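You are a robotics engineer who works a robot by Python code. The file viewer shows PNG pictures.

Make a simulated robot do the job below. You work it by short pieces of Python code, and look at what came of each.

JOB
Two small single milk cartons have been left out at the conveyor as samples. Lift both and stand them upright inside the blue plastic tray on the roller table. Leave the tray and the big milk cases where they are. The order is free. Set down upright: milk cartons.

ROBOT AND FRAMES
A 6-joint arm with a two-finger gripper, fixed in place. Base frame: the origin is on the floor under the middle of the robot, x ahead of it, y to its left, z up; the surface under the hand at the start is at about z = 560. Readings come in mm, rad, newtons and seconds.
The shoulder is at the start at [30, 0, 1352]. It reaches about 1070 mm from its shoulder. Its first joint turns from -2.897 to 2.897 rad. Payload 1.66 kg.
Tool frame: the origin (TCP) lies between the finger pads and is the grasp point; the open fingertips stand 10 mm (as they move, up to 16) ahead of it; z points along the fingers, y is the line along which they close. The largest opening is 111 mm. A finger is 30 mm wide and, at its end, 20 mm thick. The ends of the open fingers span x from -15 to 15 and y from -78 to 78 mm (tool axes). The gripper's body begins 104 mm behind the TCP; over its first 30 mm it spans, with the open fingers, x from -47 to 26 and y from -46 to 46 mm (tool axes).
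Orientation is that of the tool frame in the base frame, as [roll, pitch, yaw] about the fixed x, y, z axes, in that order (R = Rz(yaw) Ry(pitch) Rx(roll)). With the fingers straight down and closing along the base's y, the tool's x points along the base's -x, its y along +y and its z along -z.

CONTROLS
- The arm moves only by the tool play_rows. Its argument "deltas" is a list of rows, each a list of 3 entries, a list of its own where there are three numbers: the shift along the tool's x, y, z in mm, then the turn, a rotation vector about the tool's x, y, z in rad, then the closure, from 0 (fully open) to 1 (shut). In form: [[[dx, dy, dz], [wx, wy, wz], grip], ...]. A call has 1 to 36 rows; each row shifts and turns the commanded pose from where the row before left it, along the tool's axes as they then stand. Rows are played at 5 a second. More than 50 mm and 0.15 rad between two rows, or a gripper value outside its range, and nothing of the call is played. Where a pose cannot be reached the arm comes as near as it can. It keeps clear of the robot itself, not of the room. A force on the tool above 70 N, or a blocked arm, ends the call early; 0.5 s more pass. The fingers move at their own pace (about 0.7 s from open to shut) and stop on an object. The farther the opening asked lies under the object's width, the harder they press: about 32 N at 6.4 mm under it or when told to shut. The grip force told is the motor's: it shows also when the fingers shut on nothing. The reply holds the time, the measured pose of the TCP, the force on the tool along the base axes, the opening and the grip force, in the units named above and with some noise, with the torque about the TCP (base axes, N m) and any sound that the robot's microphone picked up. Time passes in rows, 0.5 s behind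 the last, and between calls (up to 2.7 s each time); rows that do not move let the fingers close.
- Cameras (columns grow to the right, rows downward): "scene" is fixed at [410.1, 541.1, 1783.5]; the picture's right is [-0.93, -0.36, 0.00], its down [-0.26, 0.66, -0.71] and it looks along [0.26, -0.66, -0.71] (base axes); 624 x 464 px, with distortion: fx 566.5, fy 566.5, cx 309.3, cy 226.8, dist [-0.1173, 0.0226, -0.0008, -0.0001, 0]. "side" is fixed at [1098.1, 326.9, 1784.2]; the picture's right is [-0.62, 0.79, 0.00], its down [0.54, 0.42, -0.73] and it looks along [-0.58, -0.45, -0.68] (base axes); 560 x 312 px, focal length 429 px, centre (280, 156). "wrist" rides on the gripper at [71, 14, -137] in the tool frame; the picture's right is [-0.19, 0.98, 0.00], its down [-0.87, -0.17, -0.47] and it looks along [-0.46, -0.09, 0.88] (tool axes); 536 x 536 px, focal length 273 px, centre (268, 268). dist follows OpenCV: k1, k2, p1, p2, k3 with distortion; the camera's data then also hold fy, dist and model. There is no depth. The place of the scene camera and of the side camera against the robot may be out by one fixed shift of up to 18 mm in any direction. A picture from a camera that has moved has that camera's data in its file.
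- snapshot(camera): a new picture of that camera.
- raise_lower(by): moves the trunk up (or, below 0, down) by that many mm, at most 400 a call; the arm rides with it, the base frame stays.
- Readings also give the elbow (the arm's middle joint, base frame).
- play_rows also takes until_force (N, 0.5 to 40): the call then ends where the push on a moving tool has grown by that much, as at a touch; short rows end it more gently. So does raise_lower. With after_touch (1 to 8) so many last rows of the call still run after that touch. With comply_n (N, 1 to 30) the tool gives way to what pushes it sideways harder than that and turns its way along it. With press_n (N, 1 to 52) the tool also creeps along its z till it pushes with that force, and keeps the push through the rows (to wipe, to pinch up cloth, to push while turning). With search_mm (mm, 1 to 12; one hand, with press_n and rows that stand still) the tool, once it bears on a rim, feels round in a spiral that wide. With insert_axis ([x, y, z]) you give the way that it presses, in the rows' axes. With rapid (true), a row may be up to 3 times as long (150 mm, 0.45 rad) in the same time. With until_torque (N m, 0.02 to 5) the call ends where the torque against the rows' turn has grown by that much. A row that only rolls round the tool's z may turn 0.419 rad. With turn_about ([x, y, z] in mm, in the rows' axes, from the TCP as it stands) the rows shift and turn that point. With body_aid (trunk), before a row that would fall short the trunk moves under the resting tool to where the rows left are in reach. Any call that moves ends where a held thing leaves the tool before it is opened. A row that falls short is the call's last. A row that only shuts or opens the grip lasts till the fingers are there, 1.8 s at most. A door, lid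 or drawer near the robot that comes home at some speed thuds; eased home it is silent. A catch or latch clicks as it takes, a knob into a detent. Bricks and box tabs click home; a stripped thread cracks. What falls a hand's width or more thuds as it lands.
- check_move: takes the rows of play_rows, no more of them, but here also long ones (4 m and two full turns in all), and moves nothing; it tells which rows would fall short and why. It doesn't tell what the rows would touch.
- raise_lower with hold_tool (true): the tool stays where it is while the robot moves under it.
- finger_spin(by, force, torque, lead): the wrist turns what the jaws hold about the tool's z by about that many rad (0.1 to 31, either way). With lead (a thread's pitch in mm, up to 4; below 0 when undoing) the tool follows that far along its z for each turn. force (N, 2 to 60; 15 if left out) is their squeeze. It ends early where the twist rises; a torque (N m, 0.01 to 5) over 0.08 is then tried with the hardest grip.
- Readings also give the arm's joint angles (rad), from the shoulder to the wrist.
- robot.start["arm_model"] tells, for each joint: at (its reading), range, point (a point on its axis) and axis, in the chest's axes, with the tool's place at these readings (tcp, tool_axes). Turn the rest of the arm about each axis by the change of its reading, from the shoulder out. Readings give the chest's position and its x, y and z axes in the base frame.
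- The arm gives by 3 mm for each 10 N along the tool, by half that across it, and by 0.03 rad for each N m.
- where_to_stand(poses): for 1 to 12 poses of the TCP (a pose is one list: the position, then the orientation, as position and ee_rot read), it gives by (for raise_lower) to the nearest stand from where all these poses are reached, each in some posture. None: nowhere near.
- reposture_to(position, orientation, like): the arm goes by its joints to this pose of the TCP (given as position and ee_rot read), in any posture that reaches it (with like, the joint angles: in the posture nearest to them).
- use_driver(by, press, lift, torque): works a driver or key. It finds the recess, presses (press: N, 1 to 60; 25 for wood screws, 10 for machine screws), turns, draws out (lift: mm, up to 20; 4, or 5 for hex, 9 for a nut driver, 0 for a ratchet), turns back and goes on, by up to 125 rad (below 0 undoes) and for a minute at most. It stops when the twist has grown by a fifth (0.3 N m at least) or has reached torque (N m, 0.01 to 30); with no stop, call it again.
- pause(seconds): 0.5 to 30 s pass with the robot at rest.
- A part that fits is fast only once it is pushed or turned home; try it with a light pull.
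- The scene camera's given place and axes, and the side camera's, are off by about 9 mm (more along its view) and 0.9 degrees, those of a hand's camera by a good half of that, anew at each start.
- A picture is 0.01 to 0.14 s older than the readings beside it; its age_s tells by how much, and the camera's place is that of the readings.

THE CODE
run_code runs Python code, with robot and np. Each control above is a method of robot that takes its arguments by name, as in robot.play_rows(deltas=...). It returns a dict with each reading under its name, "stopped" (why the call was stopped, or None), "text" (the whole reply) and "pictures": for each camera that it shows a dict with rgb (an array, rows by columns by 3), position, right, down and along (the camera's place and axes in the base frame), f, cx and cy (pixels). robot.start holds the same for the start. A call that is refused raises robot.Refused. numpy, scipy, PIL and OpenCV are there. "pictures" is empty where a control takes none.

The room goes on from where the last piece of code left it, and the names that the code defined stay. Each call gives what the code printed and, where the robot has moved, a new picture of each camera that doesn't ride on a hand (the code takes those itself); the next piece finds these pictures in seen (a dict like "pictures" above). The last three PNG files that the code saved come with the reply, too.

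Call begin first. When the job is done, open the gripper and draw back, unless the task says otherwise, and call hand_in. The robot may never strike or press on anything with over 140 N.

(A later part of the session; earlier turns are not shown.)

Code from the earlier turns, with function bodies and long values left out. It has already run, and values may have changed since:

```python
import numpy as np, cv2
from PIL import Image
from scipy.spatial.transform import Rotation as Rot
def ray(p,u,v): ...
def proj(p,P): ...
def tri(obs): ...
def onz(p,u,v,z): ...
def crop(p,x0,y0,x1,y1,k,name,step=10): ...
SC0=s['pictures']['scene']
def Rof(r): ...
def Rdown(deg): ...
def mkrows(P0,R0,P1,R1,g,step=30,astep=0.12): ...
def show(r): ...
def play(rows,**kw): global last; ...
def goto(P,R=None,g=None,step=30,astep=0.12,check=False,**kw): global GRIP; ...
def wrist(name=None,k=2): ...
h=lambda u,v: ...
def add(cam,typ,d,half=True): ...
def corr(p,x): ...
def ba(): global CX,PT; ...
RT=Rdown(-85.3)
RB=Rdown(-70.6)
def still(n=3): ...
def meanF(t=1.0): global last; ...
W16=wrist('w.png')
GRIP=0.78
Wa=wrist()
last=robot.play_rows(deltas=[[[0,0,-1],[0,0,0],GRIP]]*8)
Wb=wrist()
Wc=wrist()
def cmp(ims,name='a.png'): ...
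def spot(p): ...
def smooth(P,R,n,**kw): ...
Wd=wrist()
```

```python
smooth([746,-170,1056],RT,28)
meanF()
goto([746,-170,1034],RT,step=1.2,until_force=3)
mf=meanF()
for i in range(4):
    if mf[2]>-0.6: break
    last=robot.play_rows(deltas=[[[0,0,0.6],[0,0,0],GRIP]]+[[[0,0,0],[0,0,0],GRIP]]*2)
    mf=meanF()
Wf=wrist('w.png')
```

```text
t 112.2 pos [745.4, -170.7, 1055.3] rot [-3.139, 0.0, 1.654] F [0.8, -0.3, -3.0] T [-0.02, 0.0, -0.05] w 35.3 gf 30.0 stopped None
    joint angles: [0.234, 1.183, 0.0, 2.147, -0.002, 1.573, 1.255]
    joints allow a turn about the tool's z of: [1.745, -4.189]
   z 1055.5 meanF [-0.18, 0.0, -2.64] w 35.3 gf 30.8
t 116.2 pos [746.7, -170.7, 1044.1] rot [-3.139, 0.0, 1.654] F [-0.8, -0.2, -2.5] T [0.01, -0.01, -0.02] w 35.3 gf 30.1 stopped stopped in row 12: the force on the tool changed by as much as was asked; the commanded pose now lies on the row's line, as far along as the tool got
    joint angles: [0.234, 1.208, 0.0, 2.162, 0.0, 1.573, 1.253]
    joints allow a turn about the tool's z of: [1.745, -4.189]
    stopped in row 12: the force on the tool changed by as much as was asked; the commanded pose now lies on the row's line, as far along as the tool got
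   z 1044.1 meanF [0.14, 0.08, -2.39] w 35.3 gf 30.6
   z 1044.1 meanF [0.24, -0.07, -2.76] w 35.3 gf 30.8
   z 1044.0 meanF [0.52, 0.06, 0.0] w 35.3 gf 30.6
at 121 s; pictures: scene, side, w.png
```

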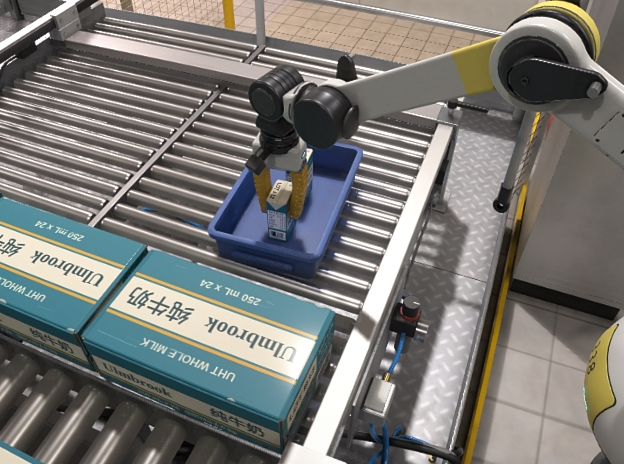

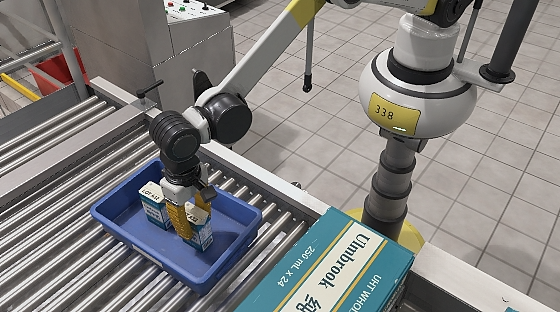

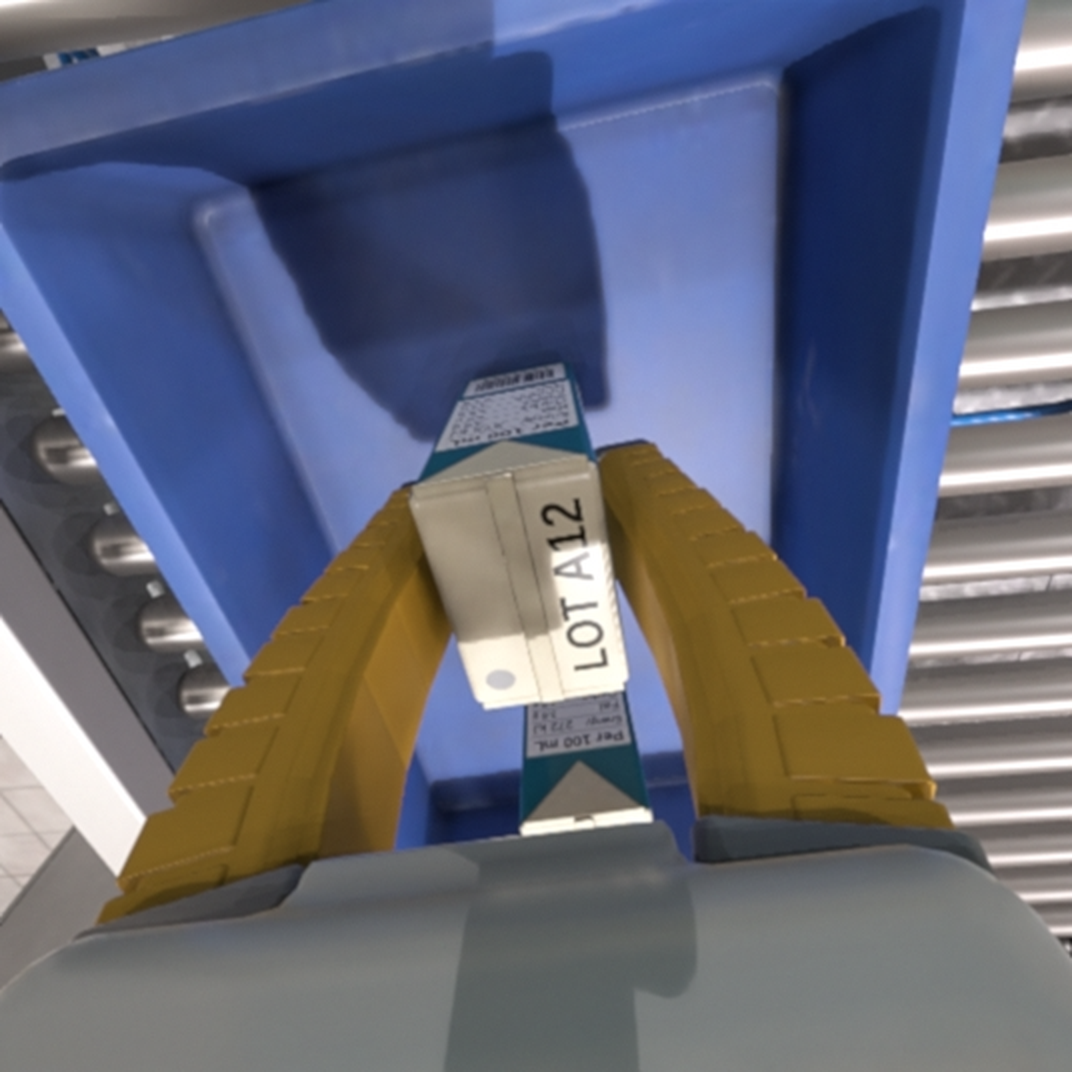

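```python
for g in (0.70,0.66,0.6,0.5,0.32):
    GRIP=g; still(2)
Wg=wrist('w.png')
```

```text
t 121.7 pos [746.6, -171.4, 1041.9] rot [-3.138, 0.0, 1.654] F [-0.2, 0.5, 1.3] T [0.02, 0.0, 0.01] w 37.1 gf 17.7 stopped None
    mean force: [0.6, -0.1, 1.04]
    joint angles: [0.234, 1.21, 0.0, 2.161, 0.0, 1.574, 1.253]
    joints allow a turn about the tool's z of: [1.745, -4.189]
t 122.8 pos [746.5, -171.4, 1042.3] rot [-3.138, 0.0, 1.654] F [0.6, 0.2, 0.6] T [0.03, 0.01, 0.0] w 38.6 gf 8.3 stopped None
    mean force: [0.1, -0.27, 0.22]
    joint angles: [0.234, 1.21, 0.0, 2.161, 0.0, 1.574, 1.253]
    joints allow a turn about the tool's z of: [1.745, -4.189]
t 123.8 pos [746.5, -171.4, 1042.3] rot [-3.138, 0.0, 1.654] F [0.1, 0.4, 0.1] T [-0.02, 0.01, -0.06] w 45.1 gf 1.8 stopped None
    mean force: [-0.03, 0.03, 0.39]
    joint angles: [0.234, 1.21, 0.0, 2.161, 0.0, 1.574, 1.253]
    joints allow a turn about the tool's z of: [1.745, -4.189]
t 124.6 pos [746.5, -171.4, 1042.3] rot [-3.138, 0.0, 1.654] F [0.0, 0.3, -0.5] T [0.0, 0.03, 0.03] w 55.6 gf 2.0 stopped None
    mean force: [0.1, -0.27, 0.04]
    joint angles: [0.234, 1.21, 0.0, 2.161, 0.0, 1.574, 1.253]
    joints allow a turn about the tool's z of: [1.745, -4.189]
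t 125.6 pos [746.5, -171.4, 1042.3] rot [-3.138, 0.0, 1.654] F [-0.3, -0.6, -0.7] T [-0.01, -0.02, -0.04] w 75.9 gf 0.5 stopped None
    mean force: [0.04, -0.02, 0.08]
    joint angles: [0.234, 1.21, 0.0, 2.161, 0.0, 1.574, 1.253]
    joints allow a turn about the tool's z of: [1.745, -4.189]
at 126 s; pictures: scene, side, w.png
```

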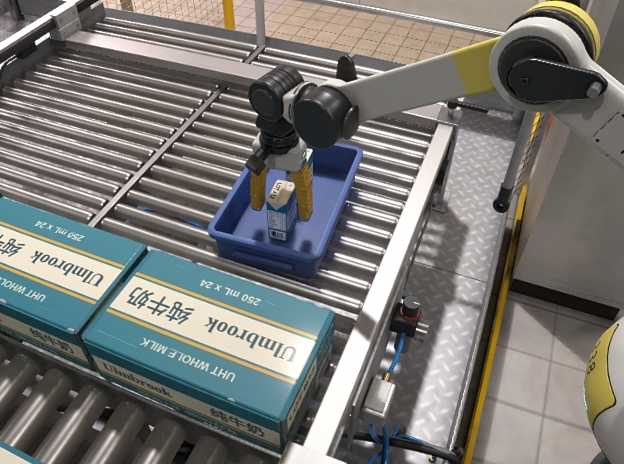

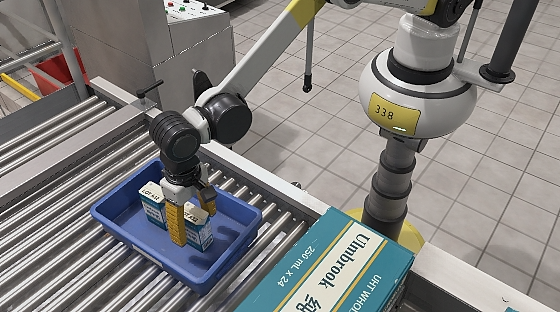

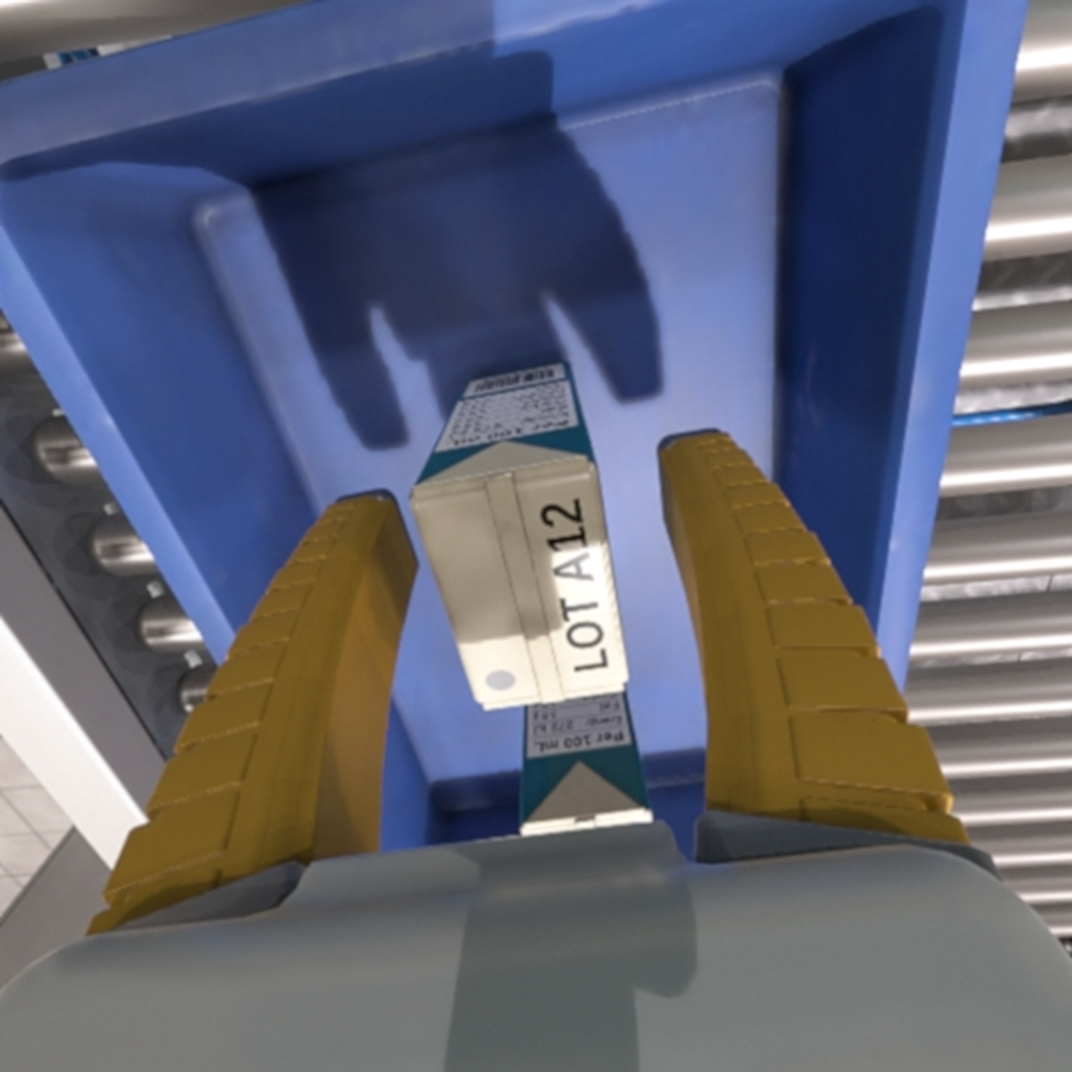

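```python
goto([746.5,-171.4,1130],RT,step=12)
goto([740,-190,1270],RT,g=0.0,step=25)
Wh=wrist('w.png')
goto([450,-20,1365],Rdown(0),step=30)
meanF(2)
p=robot.snapshot(camera='scene')['pictures']['scene']
p2=robot.snapshot(camera='side')['pictures']['side']
Image.fromarray(cv2.resize(np.hstack([SC0['rgb'][110:460,60:390],p['rgb'][110:460,60:390]]),None,fx=2,fy=2,interpolation=cv2.INTER_CUBIC)).save('a.png')
crop(p2,80,145,275,305,5,'b.png',20)
```

```text
t 127.6 pos [745.6, -169.7, 1129.8] rot [3.137, -0.003, 1.654] F [-0.5, -0.5, -0.1] T [0.01, -0.05, -0.01] w 75.9 gf 1.0 stopped None
    joint angles: [0.236, 1.056, 0.0, 2.042, 0.003, 1.567, 1.251]
    joints allow a turn about the tool's z of: [1.745, -4.189]
t 129.4 pos [738.8, -190.9, 1270.0] rot [-3.139, 0.002, 1.652] F [0.1, 0.2, 0.7] T [-0.02, 0.02, 0.0] w 110.8 gf 0.0 stopped None
    joint angles: [0.262, 0.908, 0.0, 1.752, -0.003, 1.573, 1.225]
    joints allow a turn about the tool's z of: [1.745, -4.189]
t 132.5 pos [450.6, -20.6, 1363.4] rot [-3.137, 0.01, -3.135] F [0.3, 0.3, -0.6] T [0.03, 0.01, -0.04] w 110.8 gf 0.2 stopped None
    joint angles: [0.045, -0.021, 0.0, 1.904, -0.005, 1.562, -0.052]
    joints allow a turn about the tool's z of: [2.967, -2.967]
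   z 1363.5 meanF [-0.03, 0.11, -0.08] w 110.8 gf 0.1
at 135 s; pictures: scene, side, w.png, a.png, b.png
```

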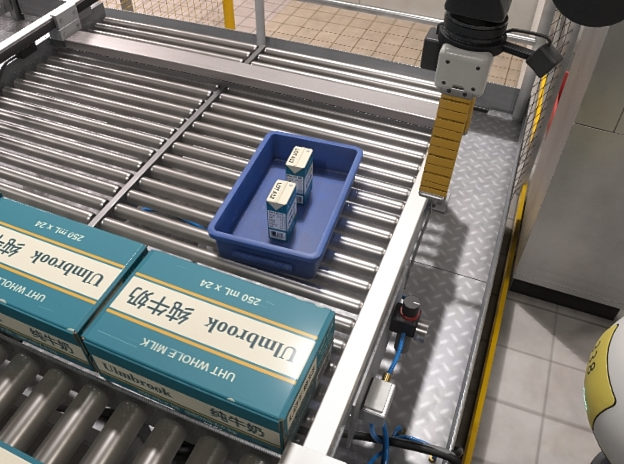

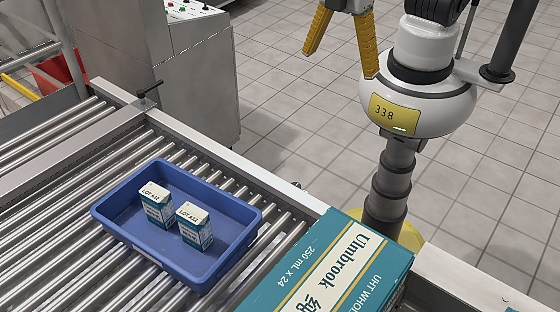

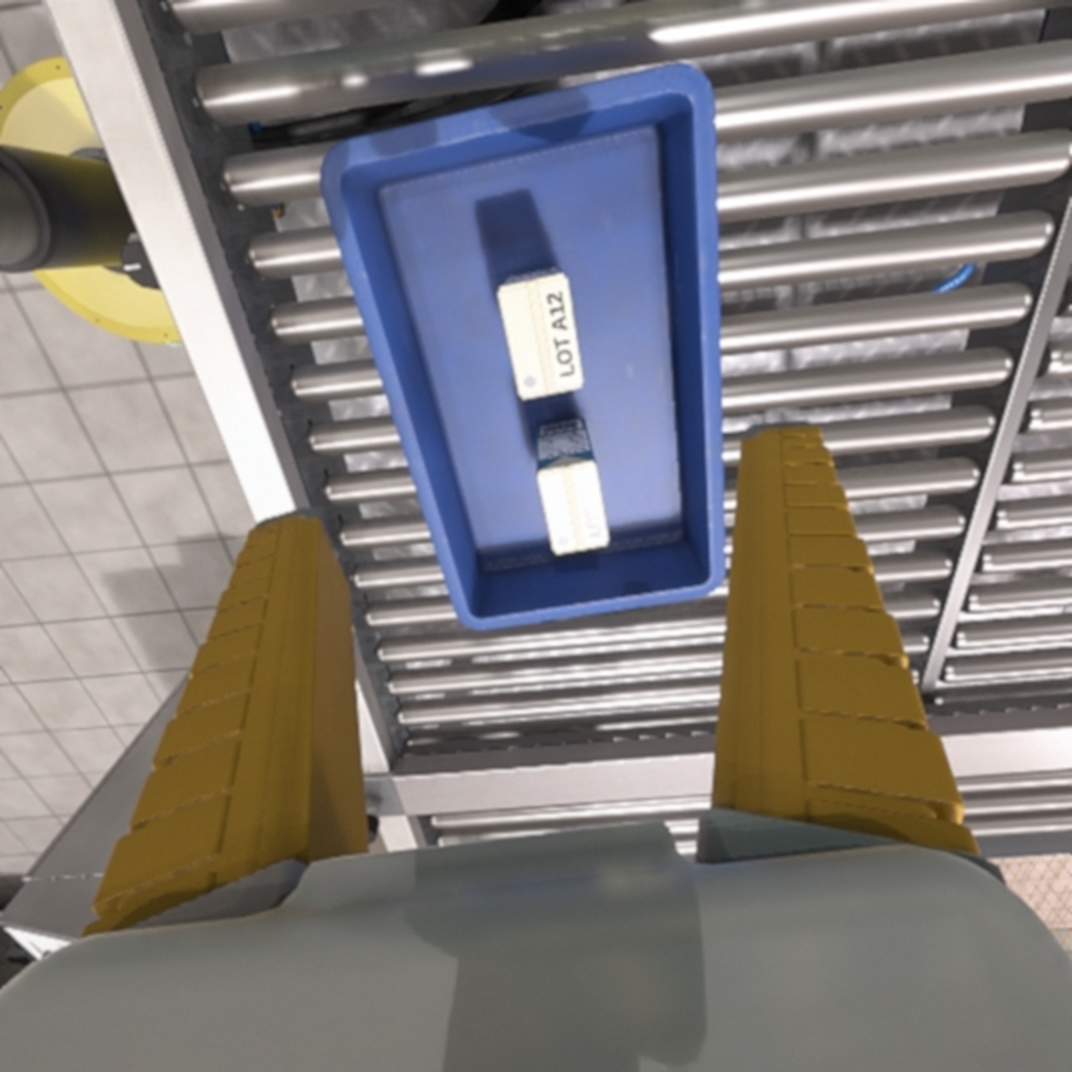

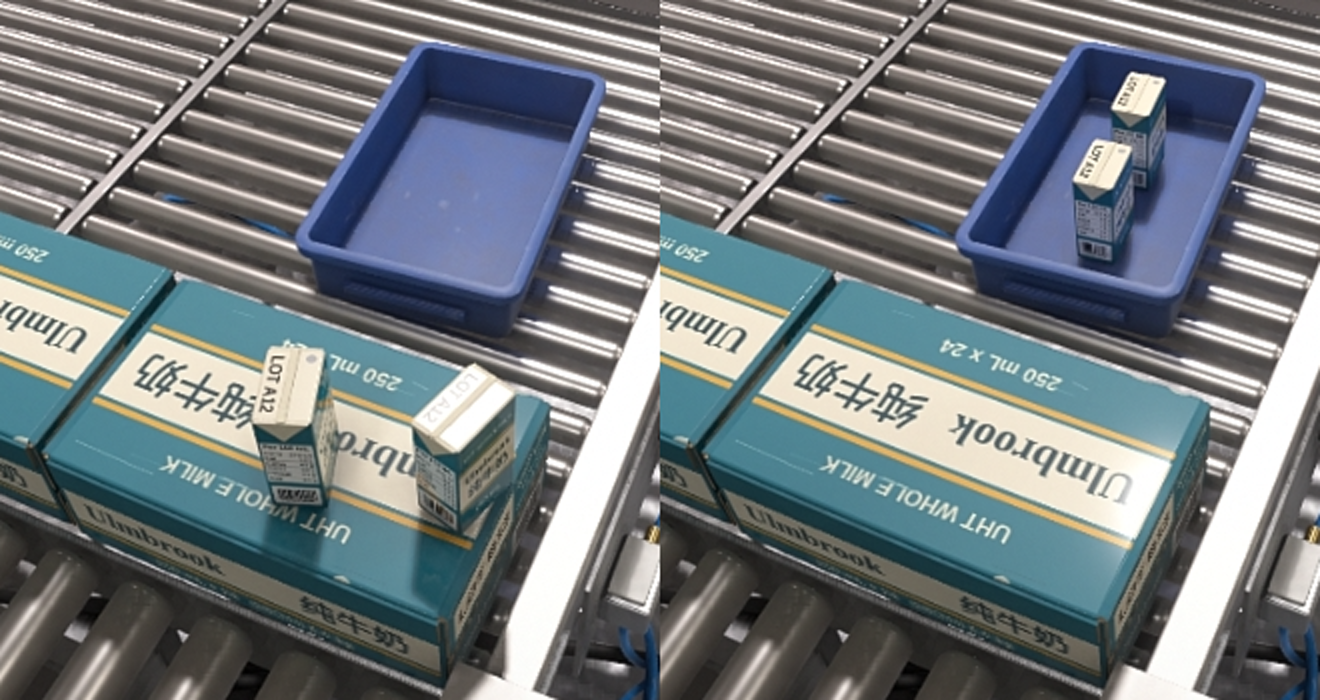

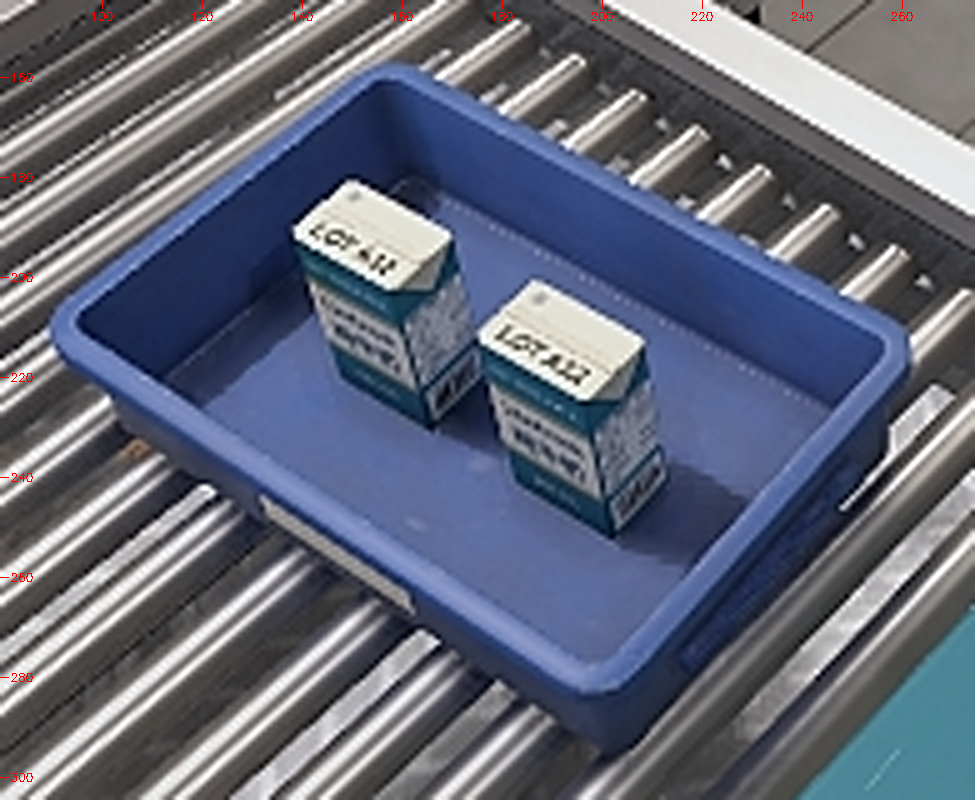

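Request:
hand_in()

```text
Handed in.
```

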